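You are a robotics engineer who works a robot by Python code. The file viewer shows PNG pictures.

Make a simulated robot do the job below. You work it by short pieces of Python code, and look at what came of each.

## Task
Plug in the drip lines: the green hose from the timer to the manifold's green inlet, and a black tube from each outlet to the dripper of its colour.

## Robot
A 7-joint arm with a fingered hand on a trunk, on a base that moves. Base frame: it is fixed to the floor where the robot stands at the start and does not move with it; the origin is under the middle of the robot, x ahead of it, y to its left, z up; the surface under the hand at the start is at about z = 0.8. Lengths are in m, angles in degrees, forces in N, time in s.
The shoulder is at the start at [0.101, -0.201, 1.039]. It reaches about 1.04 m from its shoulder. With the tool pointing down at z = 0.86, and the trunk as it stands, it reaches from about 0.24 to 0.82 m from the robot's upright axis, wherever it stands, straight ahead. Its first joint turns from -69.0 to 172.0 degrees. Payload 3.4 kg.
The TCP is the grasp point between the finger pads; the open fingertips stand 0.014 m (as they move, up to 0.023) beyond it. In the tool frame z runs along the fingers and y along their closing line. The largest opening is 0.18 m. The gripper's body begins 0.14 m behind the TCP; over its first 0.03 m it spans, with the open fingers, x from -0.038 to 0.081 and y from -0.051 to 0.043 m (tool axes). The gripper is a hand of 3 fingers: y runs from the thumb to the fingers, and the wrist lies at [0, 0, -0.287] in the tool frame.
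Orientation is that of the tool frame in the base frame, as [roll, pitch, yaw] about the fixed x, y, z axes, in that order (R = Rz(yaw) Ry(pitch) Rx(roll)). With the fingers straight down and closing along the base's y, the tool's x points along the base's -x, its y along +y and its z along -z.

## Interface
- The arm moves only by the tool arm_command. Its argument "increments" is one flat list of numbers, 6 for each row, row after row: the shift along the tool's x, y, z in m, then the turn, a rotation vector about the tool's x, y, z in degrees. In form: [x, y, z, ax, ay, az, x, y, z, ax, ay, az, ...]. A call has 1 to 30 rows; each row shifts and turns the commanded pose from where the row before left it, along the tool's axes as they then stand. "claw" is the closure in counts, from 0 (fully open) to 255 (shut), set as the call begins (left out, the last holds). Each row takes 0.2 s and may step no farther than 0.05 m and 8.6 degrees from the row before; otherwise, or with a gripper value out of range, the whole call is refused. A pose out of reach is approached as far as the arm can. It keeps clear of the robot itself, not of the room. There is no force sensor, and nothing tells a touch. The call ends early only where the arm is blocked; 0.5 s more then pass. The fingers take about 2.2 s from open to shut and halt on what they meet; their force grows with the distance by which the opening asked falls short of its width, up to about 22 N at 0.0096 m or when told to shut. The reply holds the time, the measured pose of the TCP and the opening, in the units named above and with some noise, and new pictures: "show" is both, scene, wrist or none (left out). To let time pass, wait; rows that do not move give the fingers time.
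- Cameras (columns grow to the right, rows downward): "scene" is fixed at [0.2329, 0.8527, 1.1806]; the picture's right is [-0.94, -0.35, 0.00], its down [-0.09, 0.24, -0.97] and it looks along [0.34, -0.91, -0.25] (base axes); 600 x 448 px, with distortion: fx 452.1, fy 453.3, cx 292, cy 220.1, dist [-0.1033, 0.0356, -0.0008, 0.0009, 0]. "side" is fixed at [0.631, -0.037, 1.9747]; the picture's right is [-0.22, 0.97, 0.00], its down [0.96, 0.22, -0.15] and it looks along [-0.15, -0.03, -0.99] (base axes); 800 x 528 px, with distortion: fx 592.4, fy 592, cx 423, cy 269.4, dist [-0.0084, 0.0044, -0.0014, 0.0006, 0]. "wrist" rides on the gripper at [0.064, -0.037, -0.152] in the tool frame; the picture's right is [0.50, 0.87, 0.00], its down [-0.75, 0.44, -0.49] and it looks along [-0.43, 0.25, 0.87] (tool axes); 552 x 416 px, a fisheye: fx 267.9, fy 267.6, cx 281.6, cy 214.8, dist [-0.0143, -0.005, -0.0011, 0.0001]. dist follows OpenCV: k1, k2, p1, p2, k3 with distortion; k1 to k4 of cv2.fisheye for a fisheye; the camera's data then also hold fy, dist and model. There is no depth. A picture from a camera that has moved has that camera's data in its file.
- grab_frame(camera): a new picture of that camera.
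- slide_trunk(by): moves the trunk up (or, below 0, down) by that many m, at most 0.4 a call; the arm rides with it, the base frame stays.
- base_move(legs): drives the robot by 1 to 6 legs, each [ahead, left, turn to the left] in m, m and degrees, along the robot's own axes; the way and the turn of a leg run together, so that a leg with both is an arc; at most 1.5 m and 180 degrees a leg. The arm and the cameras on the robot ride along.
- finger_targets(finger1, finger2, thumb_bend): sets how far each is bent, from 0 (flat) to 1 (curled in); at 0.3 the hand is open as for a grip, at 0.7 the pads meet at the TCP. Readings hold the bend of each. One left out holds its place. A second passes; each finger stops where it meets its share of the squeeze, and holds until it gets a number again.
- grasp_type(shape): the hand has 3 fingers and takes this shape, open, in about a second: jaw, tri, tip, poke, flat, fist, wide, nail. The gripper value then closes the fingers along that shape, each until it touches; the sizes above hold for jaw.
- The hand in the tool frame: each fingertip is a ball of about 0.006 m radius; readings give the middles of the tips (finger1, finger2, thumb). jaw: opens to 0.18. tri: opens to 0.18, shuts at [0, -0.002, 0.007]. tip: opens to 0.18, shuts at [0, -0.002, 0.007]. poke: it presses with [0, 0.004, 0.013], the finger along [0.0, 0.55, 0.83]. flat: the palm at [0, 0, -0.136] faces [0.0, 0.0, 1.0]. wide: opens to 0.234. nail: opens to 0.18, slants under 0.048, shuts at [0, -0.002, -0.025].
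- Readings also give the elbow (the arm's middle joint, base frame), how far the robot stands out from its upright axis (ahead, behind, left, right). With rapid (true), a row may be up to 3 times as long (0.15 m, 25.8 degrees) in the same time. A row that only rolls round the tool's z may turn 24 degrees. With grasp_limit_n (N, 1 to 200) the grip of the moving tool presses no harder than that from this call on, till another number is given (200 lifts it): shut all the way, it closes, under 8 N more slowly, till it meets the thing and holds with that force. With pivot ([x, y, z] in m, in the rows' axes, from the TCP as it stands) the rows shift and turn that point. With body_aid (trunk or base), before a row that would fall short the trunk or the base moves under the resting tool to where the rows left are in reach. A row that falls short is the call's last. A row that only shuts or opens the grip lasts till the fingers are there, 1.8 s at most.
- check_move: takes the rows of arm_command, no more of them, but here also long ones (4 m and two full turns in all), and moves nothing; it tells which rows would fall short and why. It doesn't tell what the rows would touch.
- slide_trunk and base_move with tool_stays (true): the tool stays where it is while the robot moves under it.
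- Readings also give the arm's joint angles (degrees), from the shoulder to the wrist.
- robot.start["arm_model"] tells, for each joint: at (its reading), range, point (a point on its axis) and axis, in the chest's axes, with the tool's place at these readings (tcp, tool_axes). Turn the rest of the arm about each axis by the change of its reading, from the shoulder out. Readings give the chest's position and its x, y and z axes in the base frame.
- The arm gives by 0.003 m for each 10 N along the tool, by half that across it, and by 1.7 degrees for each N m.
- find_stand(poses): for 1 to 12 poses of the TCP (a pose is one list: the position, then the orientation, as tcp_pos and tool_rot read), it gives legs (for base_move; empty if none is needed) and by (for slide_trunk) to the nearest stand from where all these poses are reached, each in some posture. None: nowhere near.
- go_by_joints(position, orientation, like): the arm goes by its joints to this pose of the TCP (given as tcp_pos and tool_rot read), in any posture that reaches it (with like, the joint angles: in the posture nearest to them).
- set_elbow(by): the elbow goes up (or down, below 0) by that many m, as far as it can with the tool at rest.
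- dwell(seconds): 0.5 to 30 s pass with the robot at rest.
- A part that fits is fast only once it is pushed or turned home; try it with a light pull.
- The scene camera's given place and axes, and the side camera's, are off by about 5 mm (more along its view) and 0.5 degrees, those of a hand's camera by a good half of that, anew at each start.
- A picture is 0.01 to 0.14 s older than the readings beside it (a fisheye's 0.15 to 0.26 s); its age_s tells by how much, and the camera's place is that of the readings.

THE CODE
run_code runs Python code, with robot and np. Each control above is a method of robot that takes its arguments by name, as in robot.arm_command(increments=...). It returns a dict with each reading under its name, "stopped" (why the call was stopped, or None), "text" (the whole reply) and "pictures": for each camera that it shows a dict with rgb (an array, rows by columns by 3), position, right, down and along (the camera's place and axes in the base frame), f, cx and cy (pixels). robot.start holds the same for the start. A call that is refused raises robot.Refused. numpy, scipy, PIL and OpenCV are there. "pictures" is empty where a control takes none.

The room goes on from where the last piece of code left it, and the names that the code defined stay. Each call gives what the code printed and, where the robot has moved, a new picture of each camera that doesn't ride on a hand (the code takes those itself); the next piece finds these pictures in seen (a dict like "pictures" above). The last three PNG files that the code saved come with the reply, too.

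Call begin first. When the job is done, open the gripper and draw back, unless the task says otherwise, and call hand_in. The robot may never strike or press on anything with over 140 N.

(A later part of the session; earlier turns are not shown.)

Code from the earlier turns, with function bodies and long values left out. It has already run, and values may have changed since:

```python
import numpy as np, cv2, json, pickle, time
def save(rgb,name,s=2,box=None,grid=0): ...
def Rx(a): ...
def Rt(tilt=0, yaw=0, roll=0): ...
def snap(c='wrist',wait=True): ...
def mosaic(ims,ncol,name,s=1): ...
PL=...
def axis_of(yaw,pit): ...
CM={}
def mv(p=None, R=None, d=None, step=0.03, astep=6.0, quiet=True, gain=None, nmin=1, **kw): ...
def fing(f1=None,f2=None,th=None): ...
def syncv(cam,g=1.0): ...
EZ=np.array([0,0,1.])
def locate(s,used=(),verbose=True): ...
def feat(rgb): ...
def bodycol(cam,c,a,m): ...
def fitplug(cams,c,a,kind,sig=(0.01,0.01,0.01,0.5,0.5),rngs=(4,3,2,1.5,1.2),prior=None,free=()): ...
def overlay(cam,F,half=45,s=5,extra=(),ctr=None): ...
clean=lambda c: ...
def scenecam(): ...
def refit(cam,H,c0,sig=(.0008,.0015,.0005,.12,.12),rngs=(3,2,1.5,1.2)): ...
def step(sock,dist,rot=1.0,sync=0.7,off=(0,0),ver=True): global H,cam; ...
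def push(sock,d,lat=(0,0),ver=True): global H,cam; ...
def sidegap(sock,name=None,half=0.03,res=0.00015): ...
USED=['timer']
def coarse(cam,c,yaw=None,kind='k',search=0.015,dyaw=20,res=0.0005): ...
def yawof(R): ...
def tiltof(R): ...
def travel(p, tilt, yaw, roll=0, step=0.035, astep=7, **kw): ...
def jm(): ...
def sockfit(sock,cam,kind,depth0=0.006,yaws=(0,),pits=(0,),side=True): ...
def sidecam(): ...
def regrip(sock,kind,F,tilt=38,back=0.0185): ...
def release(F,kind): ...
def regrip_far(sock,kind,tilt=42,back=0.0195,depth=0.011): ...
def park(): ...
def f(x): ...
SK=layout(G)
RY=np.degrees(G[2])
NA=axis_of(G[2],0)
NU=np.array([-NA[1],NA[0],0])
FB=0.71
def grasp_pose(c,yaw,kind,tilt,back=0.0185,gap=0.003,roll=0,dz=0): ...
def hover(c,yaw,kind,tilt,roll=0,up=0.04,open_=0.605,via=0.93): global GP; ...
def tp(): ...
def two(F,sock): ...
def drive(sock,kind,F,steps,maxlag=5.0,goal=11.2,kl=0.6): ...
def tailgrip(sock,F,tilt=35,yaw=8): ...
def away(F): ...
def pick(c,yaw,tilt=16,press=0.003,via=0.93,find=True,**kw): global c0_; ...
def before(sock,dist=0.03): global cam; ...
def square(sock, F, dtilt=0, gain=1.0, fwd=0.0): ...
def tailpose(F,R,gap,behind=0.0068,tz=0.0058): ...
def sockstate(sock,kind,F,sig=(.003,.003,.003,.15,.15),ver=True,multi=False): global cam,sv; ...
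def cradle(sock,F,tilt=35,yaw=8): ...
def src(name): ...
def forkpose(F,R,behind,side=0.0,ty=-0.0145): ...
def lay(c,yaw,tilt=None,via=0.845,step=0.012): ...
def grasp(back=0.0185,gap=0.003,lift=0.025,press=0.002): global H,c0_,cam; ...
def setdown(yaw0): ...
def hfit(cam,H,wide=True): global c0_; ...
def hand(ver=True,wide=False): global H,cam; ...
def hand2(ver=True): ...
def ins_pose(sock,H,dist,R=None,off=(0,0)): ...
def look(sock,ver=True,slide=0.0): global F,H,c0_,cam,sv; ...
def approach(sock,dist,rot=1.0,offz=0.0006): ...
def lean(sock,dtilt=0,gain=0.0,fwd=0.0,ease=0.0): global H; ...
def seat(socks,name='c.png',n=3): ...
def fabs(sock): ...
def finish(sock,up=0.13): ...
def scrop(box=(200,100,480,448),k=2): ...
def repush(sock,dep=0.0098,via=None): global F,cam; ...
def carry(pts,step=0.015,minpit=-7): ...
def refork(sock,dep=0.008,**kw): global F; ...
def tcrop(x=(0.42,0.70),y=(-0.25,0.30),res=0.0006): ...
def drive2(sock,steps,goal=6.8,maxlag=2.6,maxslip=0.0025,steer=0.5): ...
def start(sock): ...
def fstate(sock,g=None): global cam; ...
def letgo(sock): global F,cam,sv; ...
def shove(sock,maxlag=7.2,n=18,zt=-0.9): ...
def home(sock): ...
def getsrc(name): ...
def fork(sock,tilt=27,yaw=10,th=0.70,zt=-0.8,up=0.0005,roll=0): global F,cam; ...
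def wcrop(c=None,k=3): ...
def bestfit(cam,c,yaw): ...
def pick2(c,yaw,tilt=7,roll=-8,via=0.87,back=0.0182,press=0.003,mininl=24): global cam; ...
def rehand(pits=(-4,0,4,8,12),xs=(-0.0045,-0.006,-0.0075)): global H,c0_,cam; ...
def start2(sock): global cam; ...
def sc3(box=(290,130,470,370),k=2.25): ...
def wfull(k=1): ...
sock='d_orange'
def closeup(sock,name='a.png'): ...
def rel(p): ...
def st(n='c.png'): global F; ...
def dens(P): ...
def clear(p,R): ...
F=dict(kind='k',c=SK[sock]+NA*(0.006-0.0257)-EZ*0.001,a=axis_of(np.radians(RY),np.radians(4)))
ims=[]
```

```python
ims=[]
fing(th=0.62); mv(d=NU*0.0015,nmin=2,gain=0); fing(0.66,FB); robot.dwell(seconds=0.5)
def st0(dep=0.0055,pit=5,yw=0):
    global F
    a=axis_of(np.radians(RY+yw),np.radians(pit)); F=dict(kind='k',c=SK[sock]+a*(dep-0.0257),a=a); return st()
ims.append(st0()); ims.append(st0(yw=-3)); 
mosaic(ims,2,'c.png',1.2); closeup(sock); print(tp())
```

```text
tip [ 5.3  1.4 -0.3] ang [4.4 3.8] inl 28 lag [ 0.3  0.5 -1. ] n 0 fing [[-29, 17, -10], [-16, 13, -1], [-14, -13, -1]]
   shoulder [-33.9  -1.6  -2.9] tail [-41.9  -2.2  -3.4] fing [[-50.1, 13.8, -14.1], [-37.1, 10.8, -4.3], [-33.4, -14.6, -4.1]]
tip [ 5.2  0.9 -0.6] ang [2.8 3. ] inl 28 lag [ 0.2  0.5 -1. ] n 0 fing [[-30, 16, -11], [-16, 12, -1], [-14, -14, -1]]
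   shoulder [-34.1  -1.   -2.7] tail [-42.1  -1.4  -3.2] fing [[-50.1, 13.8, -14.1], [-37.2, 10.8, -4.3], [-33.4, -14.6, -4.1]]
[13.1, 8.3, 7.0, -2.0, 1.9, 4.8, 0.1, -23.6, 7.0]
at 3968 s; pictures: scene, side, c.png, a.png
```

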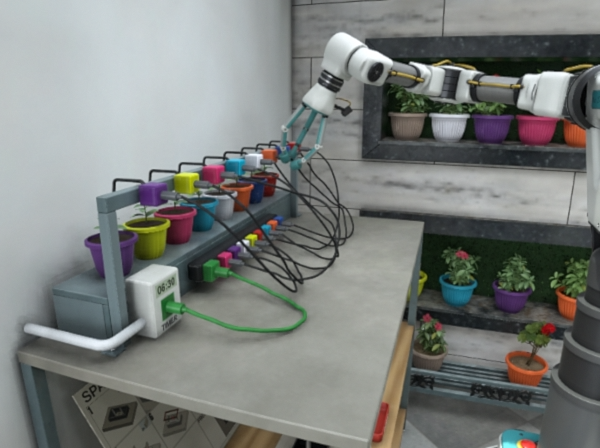

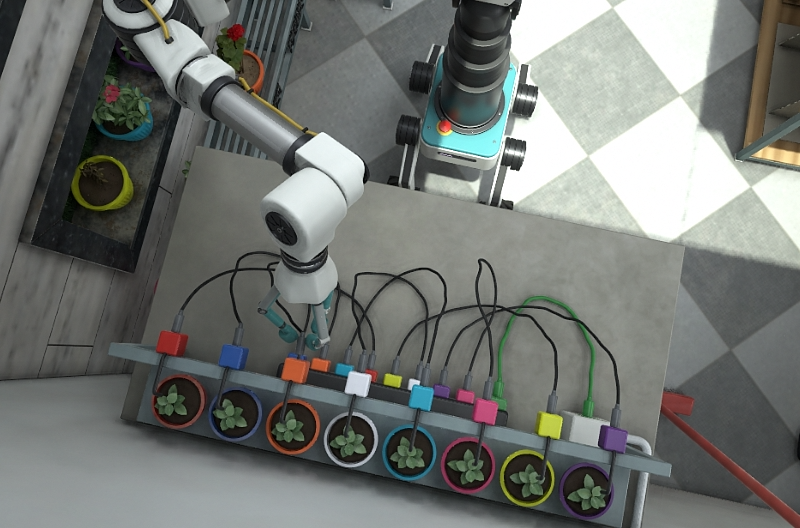

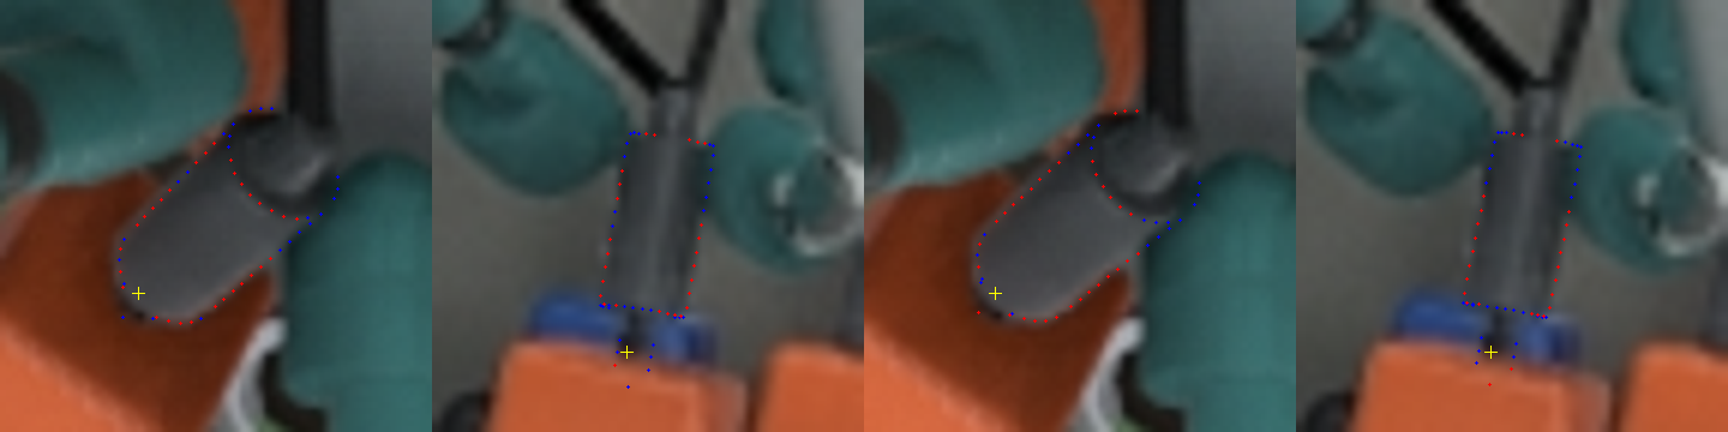

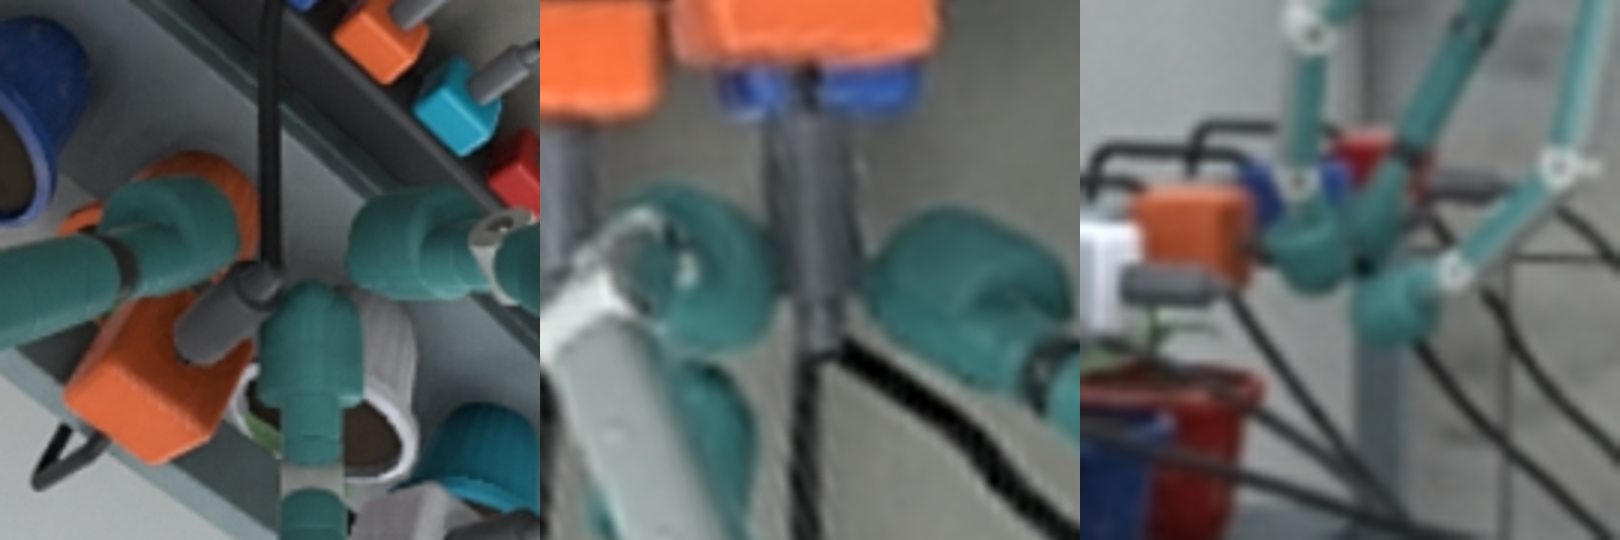

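```python
ims=[]
fing(th=0.605); mv(d=NU*0.0015+EZ*0.001,nmin=2,gain=0)
cam=locate(snap(),USED+[sock],verbose=False); syncv(cam)
R=Rx(-7)@Rt(30,RY+6)
f2=np.array([-0.0022,0.0023,0.0055])
def P(x,y,z): return SK[sock]+(NA*x+NU*y+EZ*z)/1000
mv(P(-40.3,12.0,-2.8)-R@f2,R,step=0.0015,astep=1.5,gain=0); ims.append(st0()); syncv(cam)
sh=rel(F['c']-F['a']*PL['k']['L']/2); print(sh)
mosaic(ims,2,'c.png',1.4); closeup(sock); print(tp())
```

```text
tip [ 5.8  1.2 -1.1] ang [5.6 3.3] inl 28 lag [ 1.5  0.  -0.9] n 0 fing [[-31, 20, -9], [-18, 15, 0], [-18, -17, 2]]
   shoulder [-33.3  -2.6  -3.4] tail [-41.3  -3.4  -3.8] fing [[-51.8, 15.5, -13.2], [-39.2, 11.7, -3.1], [-36.2, -19.7, -2.1]]
[-33.3  -2.6  -3.4]
[13.1, 8.3, 7.0, -2.0, 1.9, 4.8, -0.3, -29.5, 7.0]
at 3972 s; pictures: scene, side, a.png
```

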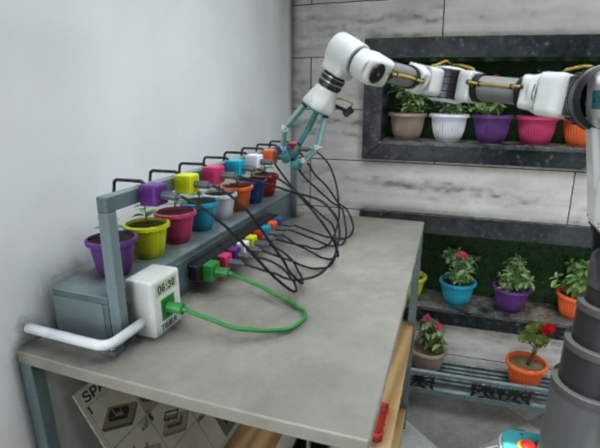

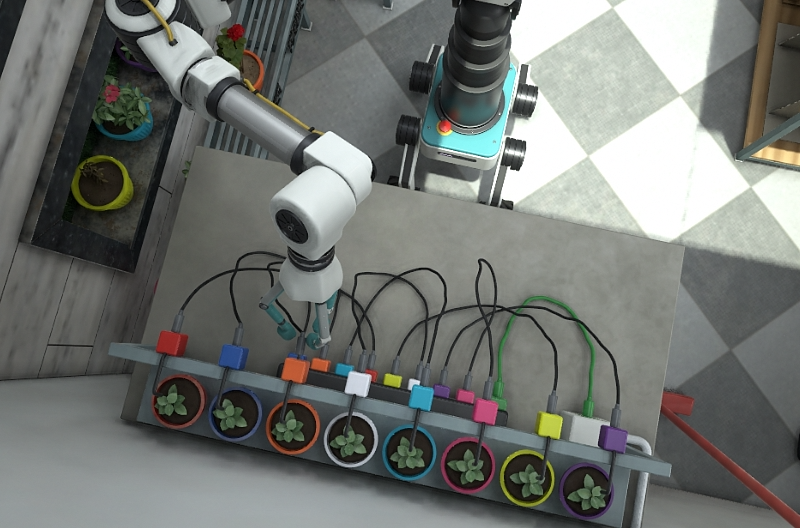

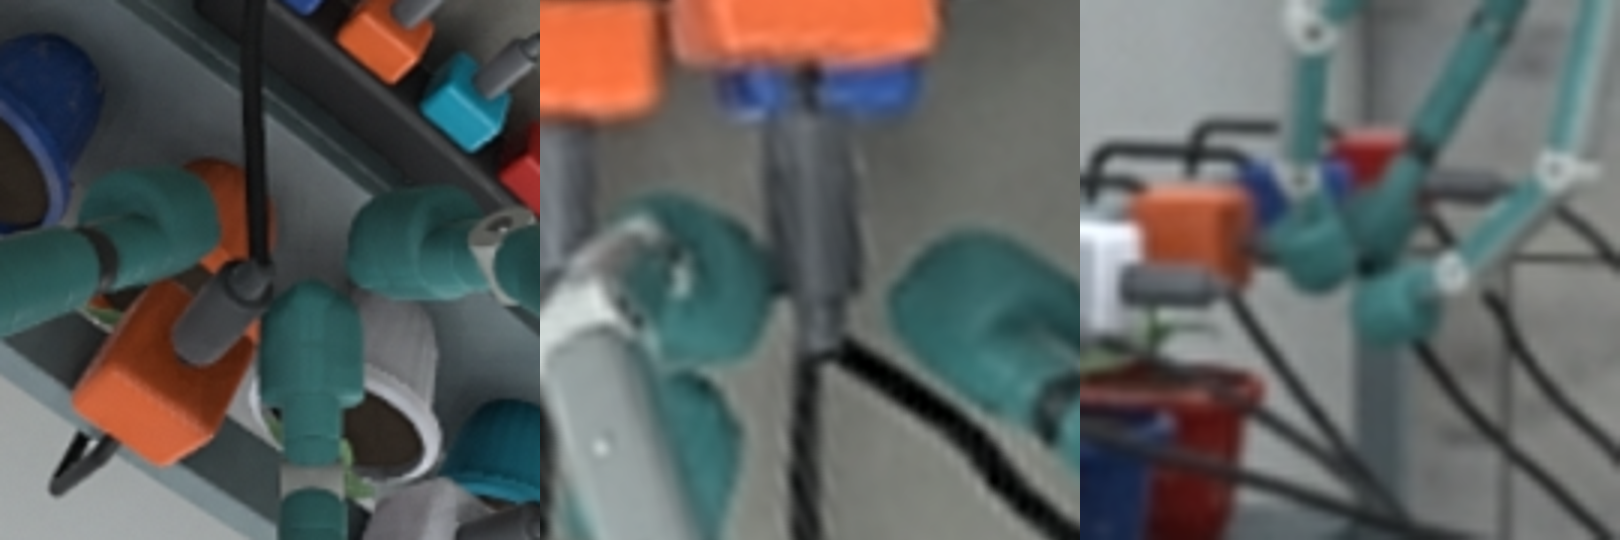

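```python
ims=[]
pf2=cam['tp2']+CM['R']@f2
R=Rx(-7)@Rt(30,RY+2.5)
pf2=CM['p']+CM['R']@f2
mv(pf2-NA*0.0014-R@f2,R,step=0.0015,astep=1.5,gain=0)
mv(d=-NU*0.0032,step=0.0015,nmin=3,gain=0); ims.append(st0())
fing(th=0.635); ims.append(st0()); print(tp())
mosaic(ims,2,'c.png',1.2); closeup(sock)
```

```text
tip [ 5.8  0.5 -0.3] ang [3.5 3.7] inl 23 lag [-1.6 -0.2  0.6] n 0 fing [[-34, 16, -8], [-22, 11, 1], [-23, -21, 2]]
   shoulder [-33.4  -1.9  -2.9] tail [-41.4  -2.4  -3.4] fing [[-54.5, 12.9, -12.6], [-42.3, 8.2, -2.6], [-41.4, -23.3, -1.4]]
tip [5.7 0.1 0.5] ang [2.6 5. ] inl 24 lag [-1.6 -0.1  0.6] n 0 fing [[-35, 16, -8], [-22, 10, 1], [-23, -14, 2]]
   shoulder [-33.5  -1.7  -2.9] tail [-41.5  -2.1  -3.6] fing [[-54.5, 13.1, -12.6], [-42.3, 8.4, -2.5], [-42.1, -16.0, -2.1]]
[13.1, 8.3, 7.0, -2.0, 1.9, 4.8, 0.0, -22.3, 6.7]
at 3977 s; pictures: scene, side, c.png, a.png
```

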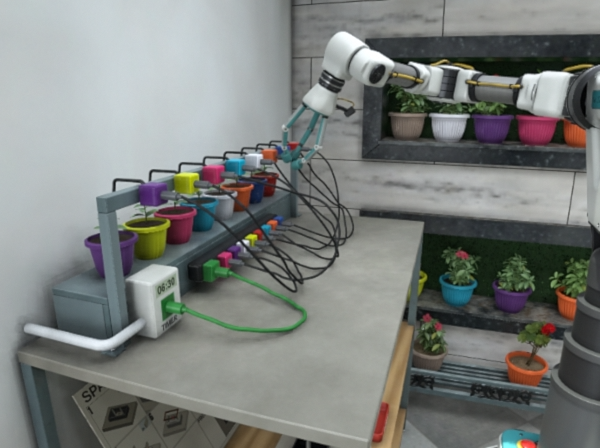

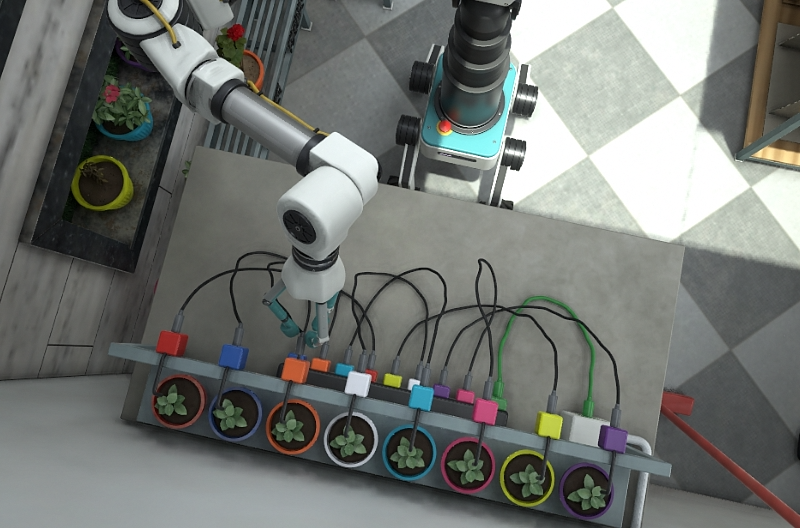

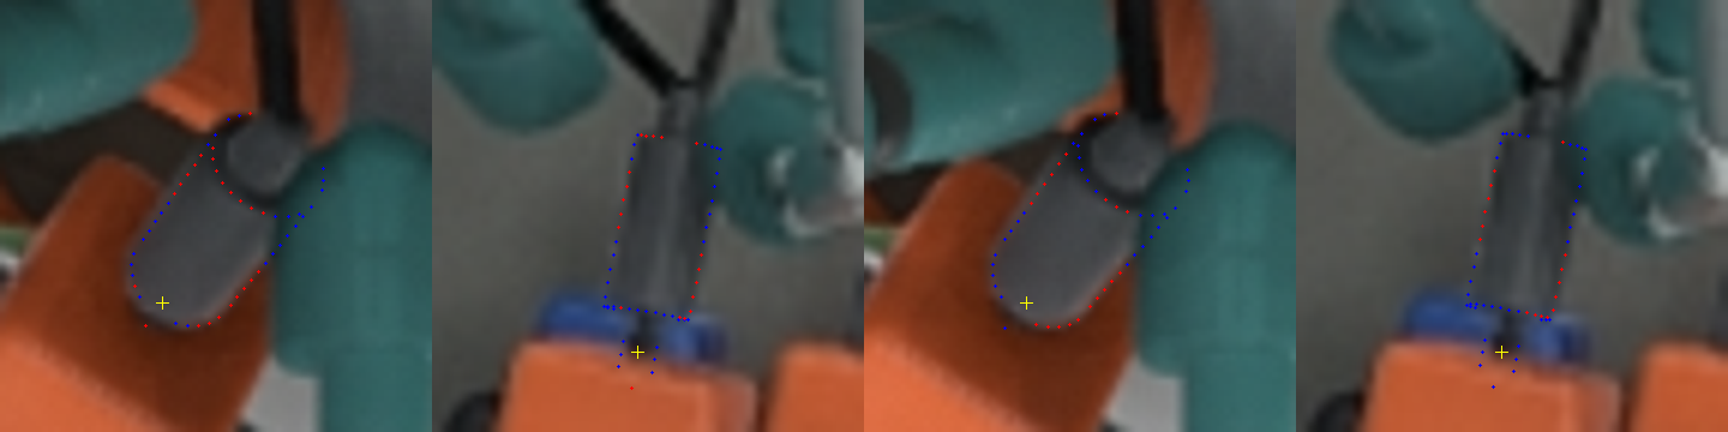

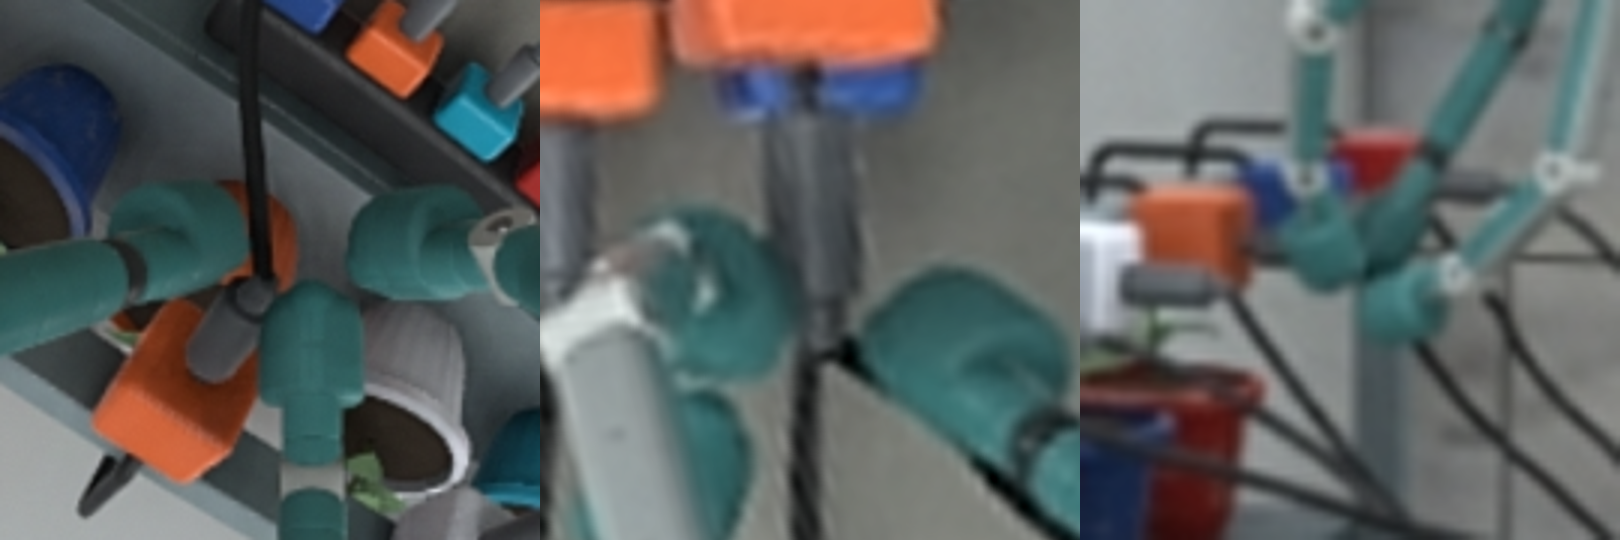

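```python
ims=[]
mv(d=NA*0.0016,step=0.001,nmin=3,gain=0); ims.append(st0())
mosaic(ims,1,'c.png',1.2); closeup(sock)
```

```text
tip [ 5.7  0.3 -0.7] ang [3.  2.9] inl 22 lag [-0.8 -0.5  0.6] n 0 fing [[-32, 15, -9], [-19, 10, 0], [-20, -14, 1]]
   shoulder [-33.6  -1.7  -2.7] tail [-41.6  -2.1  -3.1] fing [[-52.1, 12.7, -12.5], [-39.8, 8.0, -2.5], [-39.7, -16.4, -2.1]]
at 3979 s; pictures: scene, side, c.png, a.png
```

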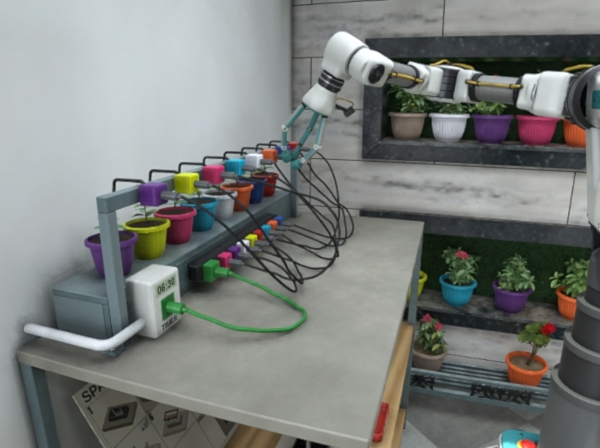

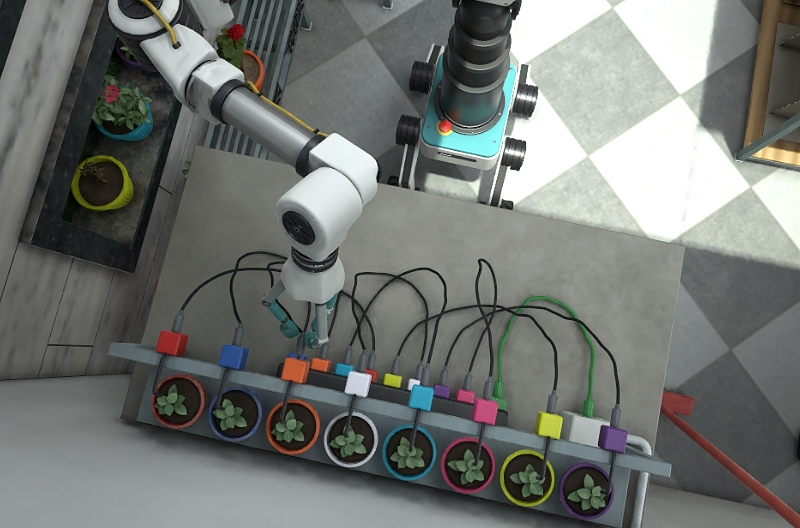

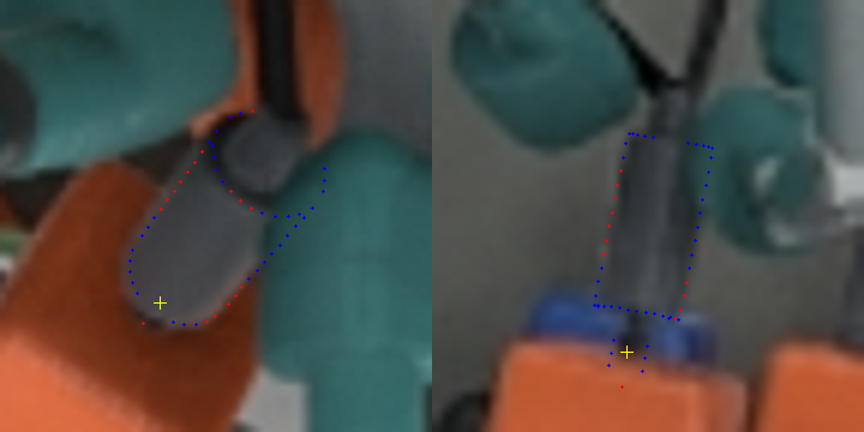

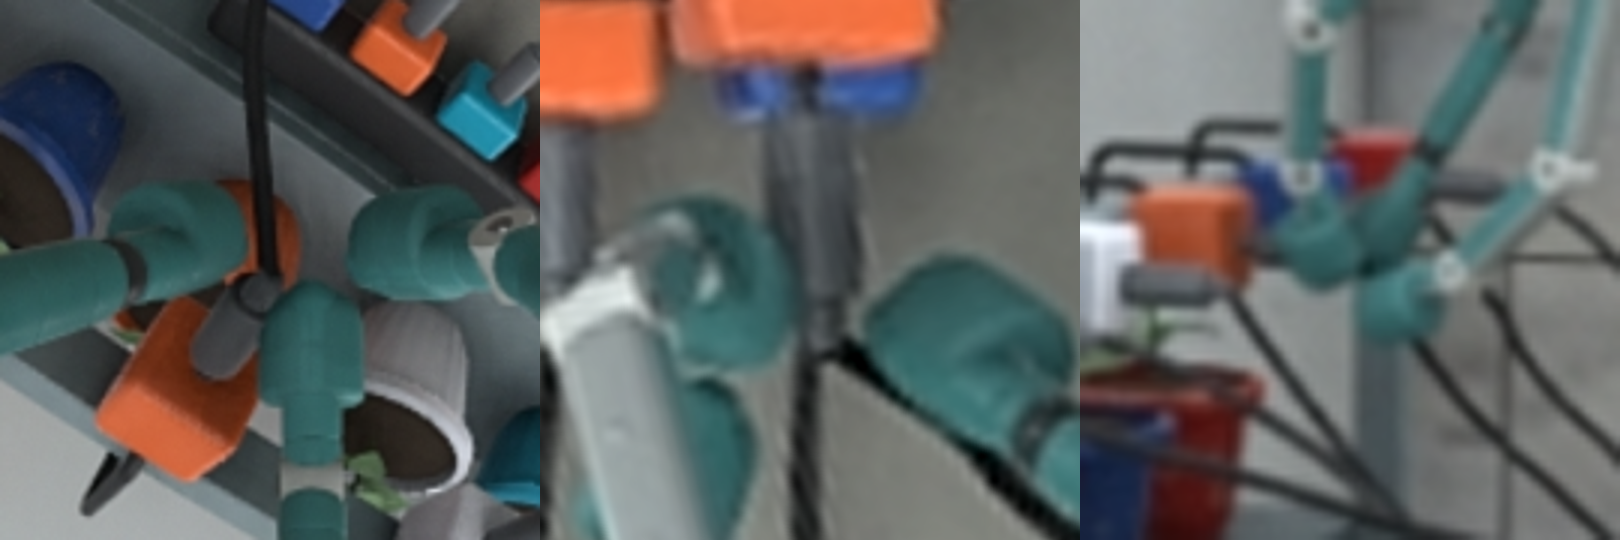

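```python
fing(th=0.70); print(tp()); fstate(sock); i1=st0(pit=3); print(tp())
save(i1,'c.png',1.2); closeup(sock)
```

```text
[13.1, 8.3, 7.0, -3.6, 5.1, 4.8, -0.2, -7.5, 7.7]
fork [-39.4   4.5  -4.3] half 6.5 front -38.9 thumb -39.9 lag [-1.  -0.4  0.3] n 0
tip [ 5.2 -0.2  0.7] ang [-6.1  4.3] inl 18 lag [-1.  -0.3  0.3] n 0 fing [[-34, 7, -9], [-19, 7, -1], [-19, -7, -2]]
   shoulder [-33.9   4.   -2.2] tail [-41.8   4.9  -2.8] fing [[-52.3, 12.9, -12.9], [-38.8, 11.2, -3.7], [-39.9, -1.9, -4.9]]
[13.1, 8.3, 7.0, -2.9, 4.9, 5.9, -0.2, -7.9, 7.5]
at 3982 s; pictures: scene, side, c.png, a.png
```

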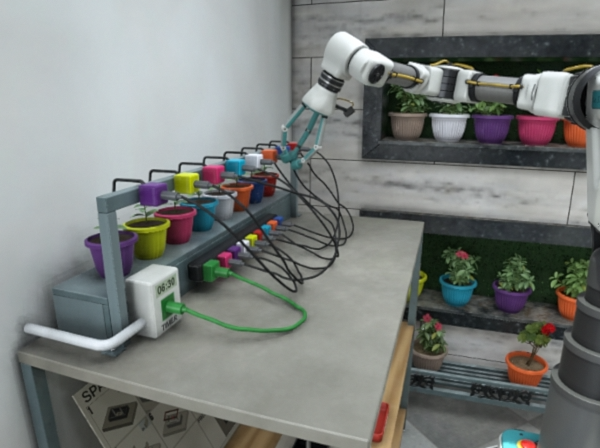

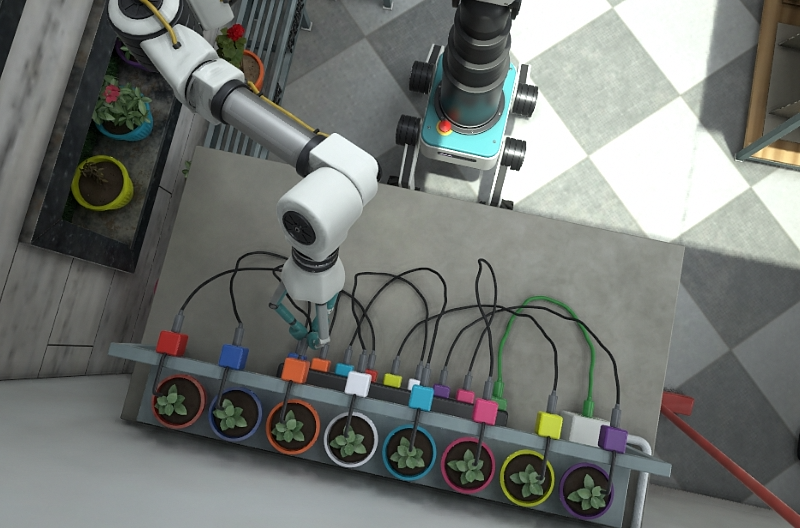

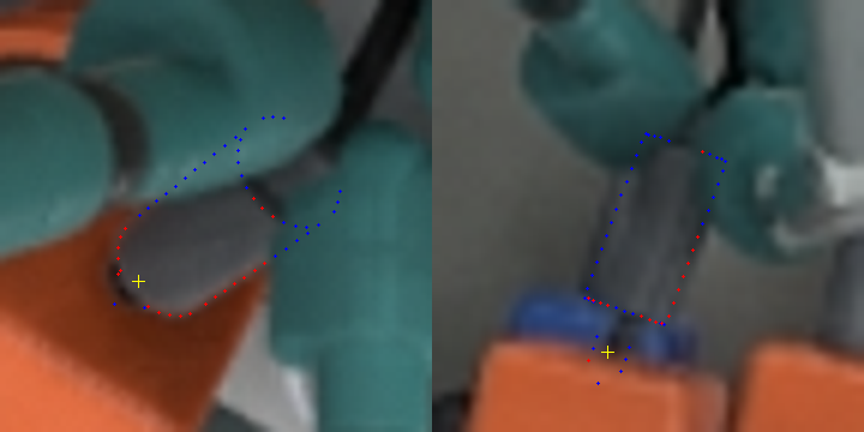

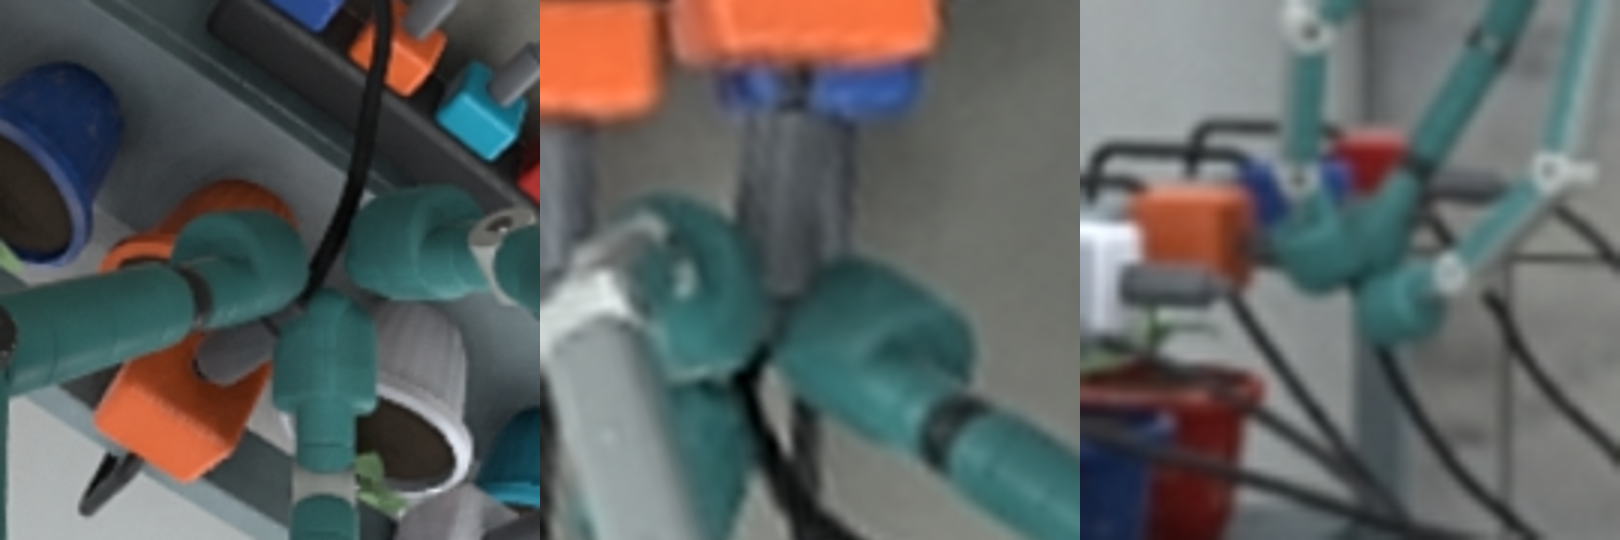

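```python
ims=[]
mv(d=-NU*0.0025+EZ*0.0008+NA*0.0005,step=0.0012,nmin=3,gain=0); fstate(sock); ims.append(st0(pit=3,yw=-3)); print(tp())
mv(d=-NU*0.0018+EZ*0.0008+NA*0.0012,step=0.0012,nmin=3,gain=0); fstate(sock); ims.append(st0(pit=2)); print(tp())
mosaic(ims,2,'c.png',1.2); closeup(sock)
```

```text
fork [-40.5   4.2  -4.5] half 6.9 front -40.6 thumb -40.3 lag [-2.4  1.3  0.1] n 0
tip [ 6.   1.6 -1.4] ang [-2.8 -1.4] inl 24 lag [-2.5  1.2  0.1] n 0 fing [[-34, 8, -12], [-21, 7, -4], [-20, -7, -5]]
   shoulder [-33.3   3.4  -0.5] tail [-41.3   3.8  -0.3] fing [[-53.3, 11.9, -12.3], [-40.7, 11.0, -4.1], [-40.4, -2.7, -4.9]]
[13.1, 8.3, 7.0, -1.8, 5.8, 6.2, -0.3, -7.7, 8.3]
fork [-39.6   2.3  -3. ] half 7.3 front -40.1 thumb -39.2 lag [-2.5  0.8  0.3] n 0
tip [5.8 0.3 1.3] ang [0.8 2.9] inl 16 lag [-2.4  0.8  0.3] n 0 fing [[-33, 10, -10], [-20, 10, -1], [-19, -5, -3]]
   shoulder [-33.5  -0.2  -0.6] tail [-41.5  -0.3  -1. ] fing [[-52.0, 9.7, -11.2], [-40.0, 9.7, -2.2], [-39.1, -5.0, -3.9]]
[13.1, 8.3, 7.0, -1.7, 6.7, 5.1, -0.3, -7.7, 8.3]
at 3987 s; pictures: scene, side, c.png, a.png
```

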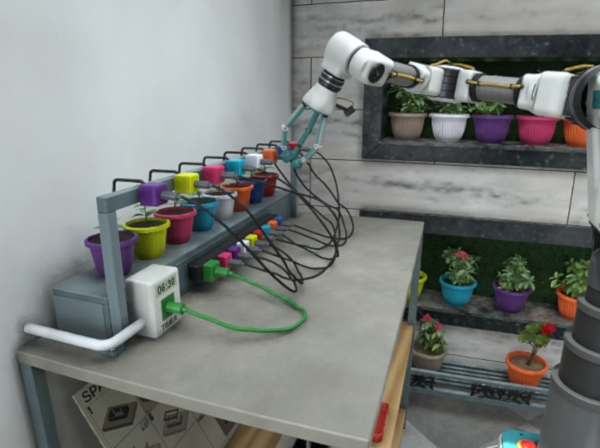

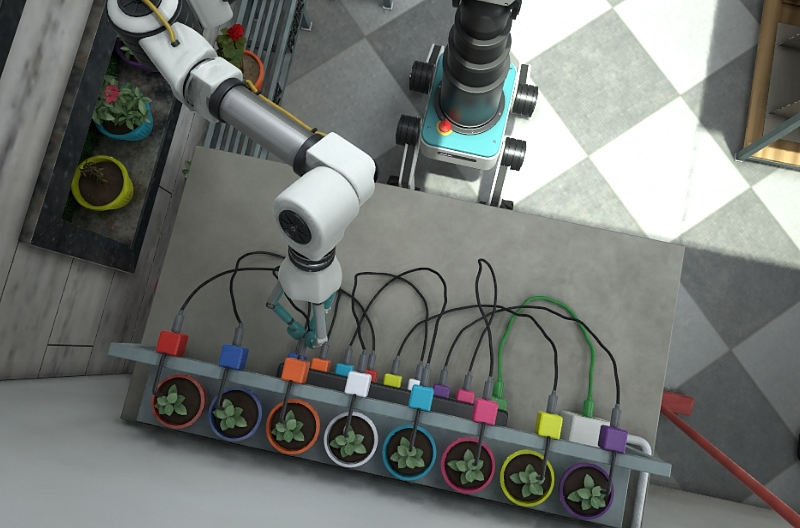

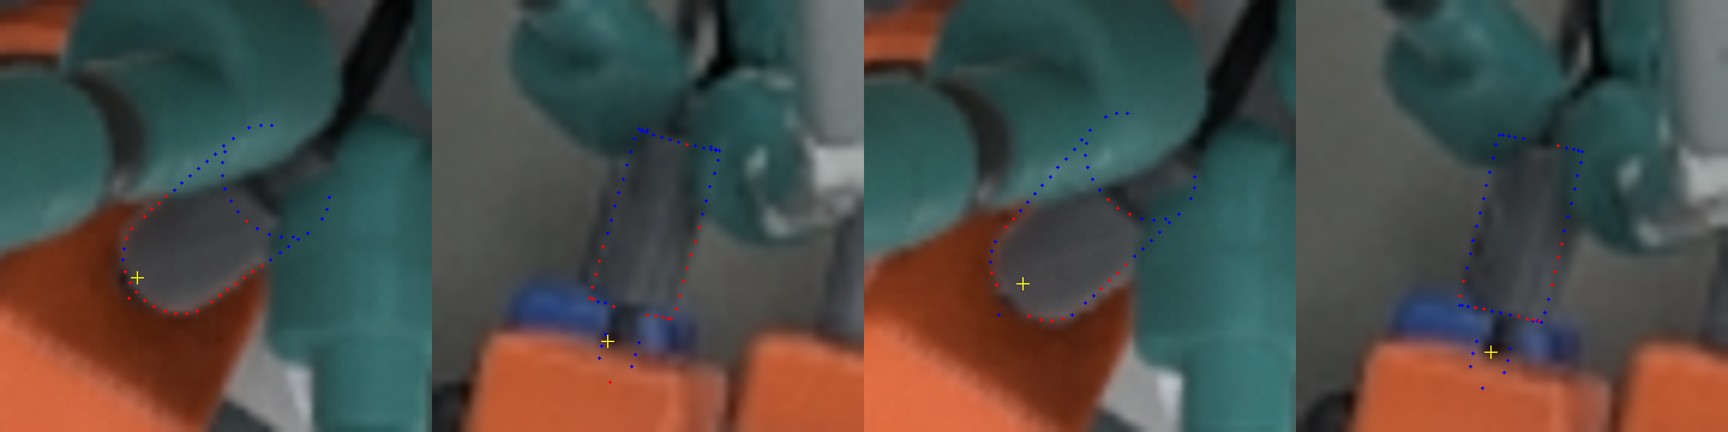

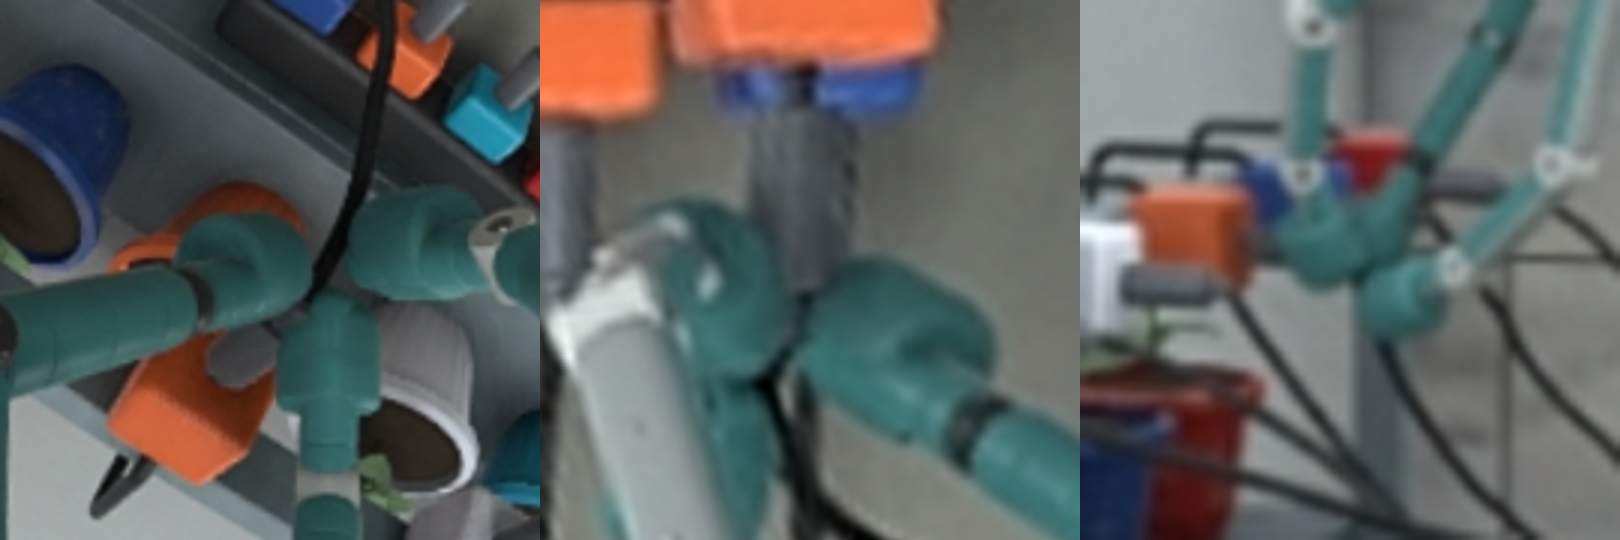

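```python
g=[]
for i in range(4):
    mid,lag=fstate(sock,g)
    if abs(mid[1])>3.5 or mid[2]>0.5 or mid[2]<-5 or lag[0]<-6: break
    lat=NU*np.clip(-(mid[1]-0.7)*0.4,-.6,.6)/1000+EZ*np.clip((-2.3-mid[2])*0.4,-.5,.5)/1000
    mv(d=NA*0.0017+lat,nmin=2,gain=0)
fstate(sock,g); print(tp())
mosaic(g,8,'b.png',0.8); save(st0(dep=0.008,pit=1),'c.png',1.2); closeup(sock)
```

```text
fork [-39.5   2.3  -3. ] half 7.3 front -40.0 thumb -39.1 lag [-2.4  0.8  0.3] n 0
fork [-39.2  -1.8  -3.3] half 7.3 front -40.0 thumb -38.5 lag [-3.2 -0.2  0.5] n 0
fork [-38.6   0.2  -2.8] half 6.7 front -39.6 thumb -37.7 lag [-4.5  0.6  0.7] n 0
fork [-37.5   2.6  -1.4] half 6.3 front -38.0 thumb -37.1 lag [-5.   0.9  1. ] n 0
fork [-37.2   2.9  -1. ] half 6.9 front -37.5 thumb -36.9 lag [-5.5  1.8  1.6] n 0
[13.1, 8.3, 7.0, -0.3, 6.3, 5.2, 0.4, -7.5, 6.5]
tip [8.6 0.4 0.1] ang [-3.4  5. ] inl 16 lag [-5.5  1.8  1.5] n 0 fing [[-32, 7, -5], [-21, 7, 3], [-19, -7, 3]]
   shoulder [-30.6   2.7  -3.3] tail [-38.6   3.2  -4. ] fing [[-48.3, 10.3, -9.5], [-37.5, 9.8, -1.2], [-36.9, -4.1, -1.0]]
at 3996 s; pictures: scene, side, c.png, a.png
```

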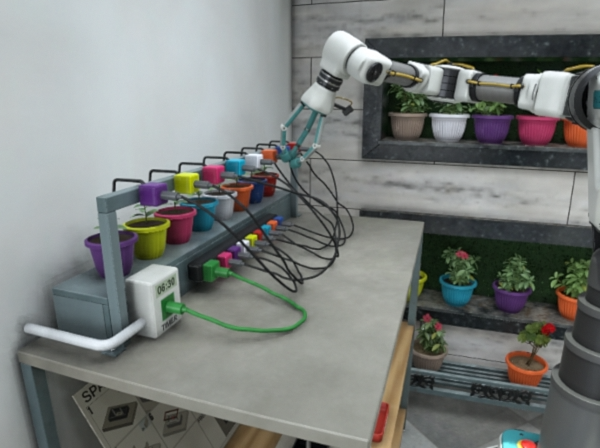

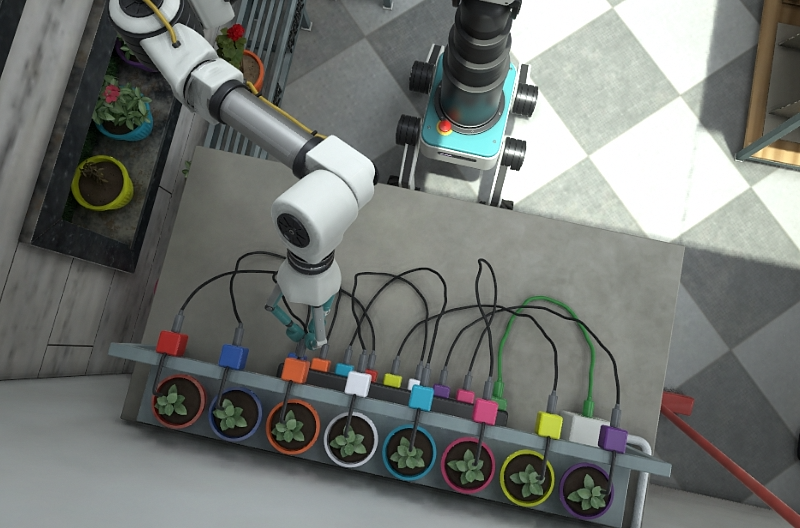

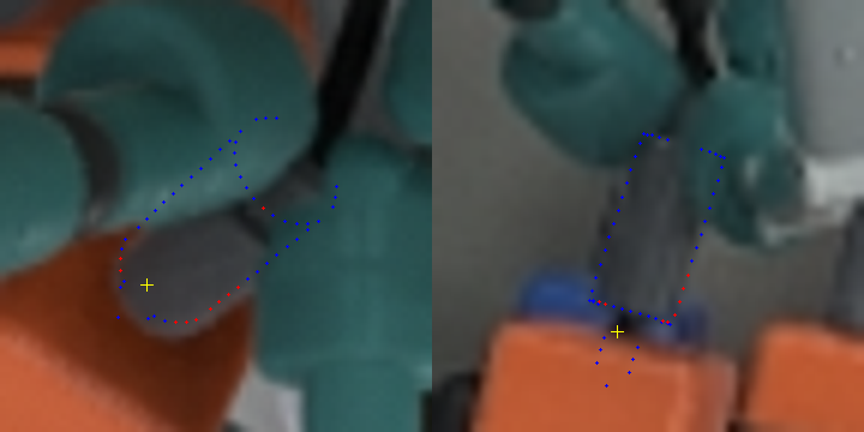

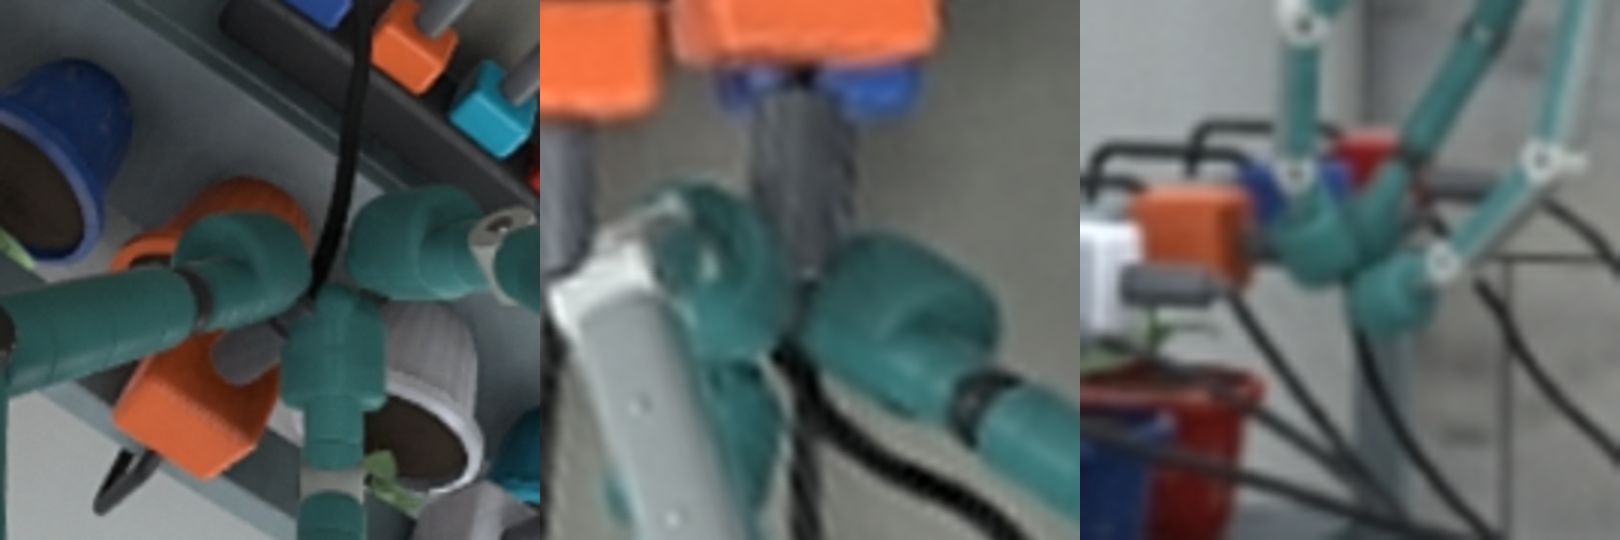

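```python
g=[]; last=None
for i in range(5):
    mid,lag=fstate(sock,g)
    if abs(mid[1])>4.5 or mid[2]>2 or lag[0]<-7.3 or (mid[0]>-33.8 and lag[0]<-5.5): break
    lat=(NU*np.clip((lag[1]-0.8)*0.3,-.4,.4)+EZ*np.clip((lag[2]-1.0)*0.3,-.4,.4))/1000
    mv(d=NA*0.0014+lat,nmin=2,gain=0)
fstate(sock,g); print(tp())
mosaic(g,8,'b.png',0.8); closeup(sock)
```

```text
fork [-37.1   2.9  -1.1] half 6.9 front -37.4 thumb -36.8 lag [-5.4  1.8  1.5] n 0
fork [-36.8   1.7  -1.9] half 6.9 front -37.1 thumb -36.5 lag [-6.4  0.3  0.5] n 0
fork [-33.7   1.7  -1.9] half 6.9 front -34.0 thumb -33.4 lag [-4.8  0.5  0.7] n 0
fork [-33.7   1.3  -2.8] half 6.9 front -34.0 thumb -33.4 lag [-6.1  0.2 -0.1] n 0
fork [-33.7   1.3  -2.8] half 6.9 front -34.0 thumb -33.4 lag [-6.1  0.2 -0.1] n 0
[13.1, 8.3, 7.0, -0.3, 6.3, 5.2, 0.4, -7.5, 6.5]
at 4001 s; pictures: scene, side, a.png
```

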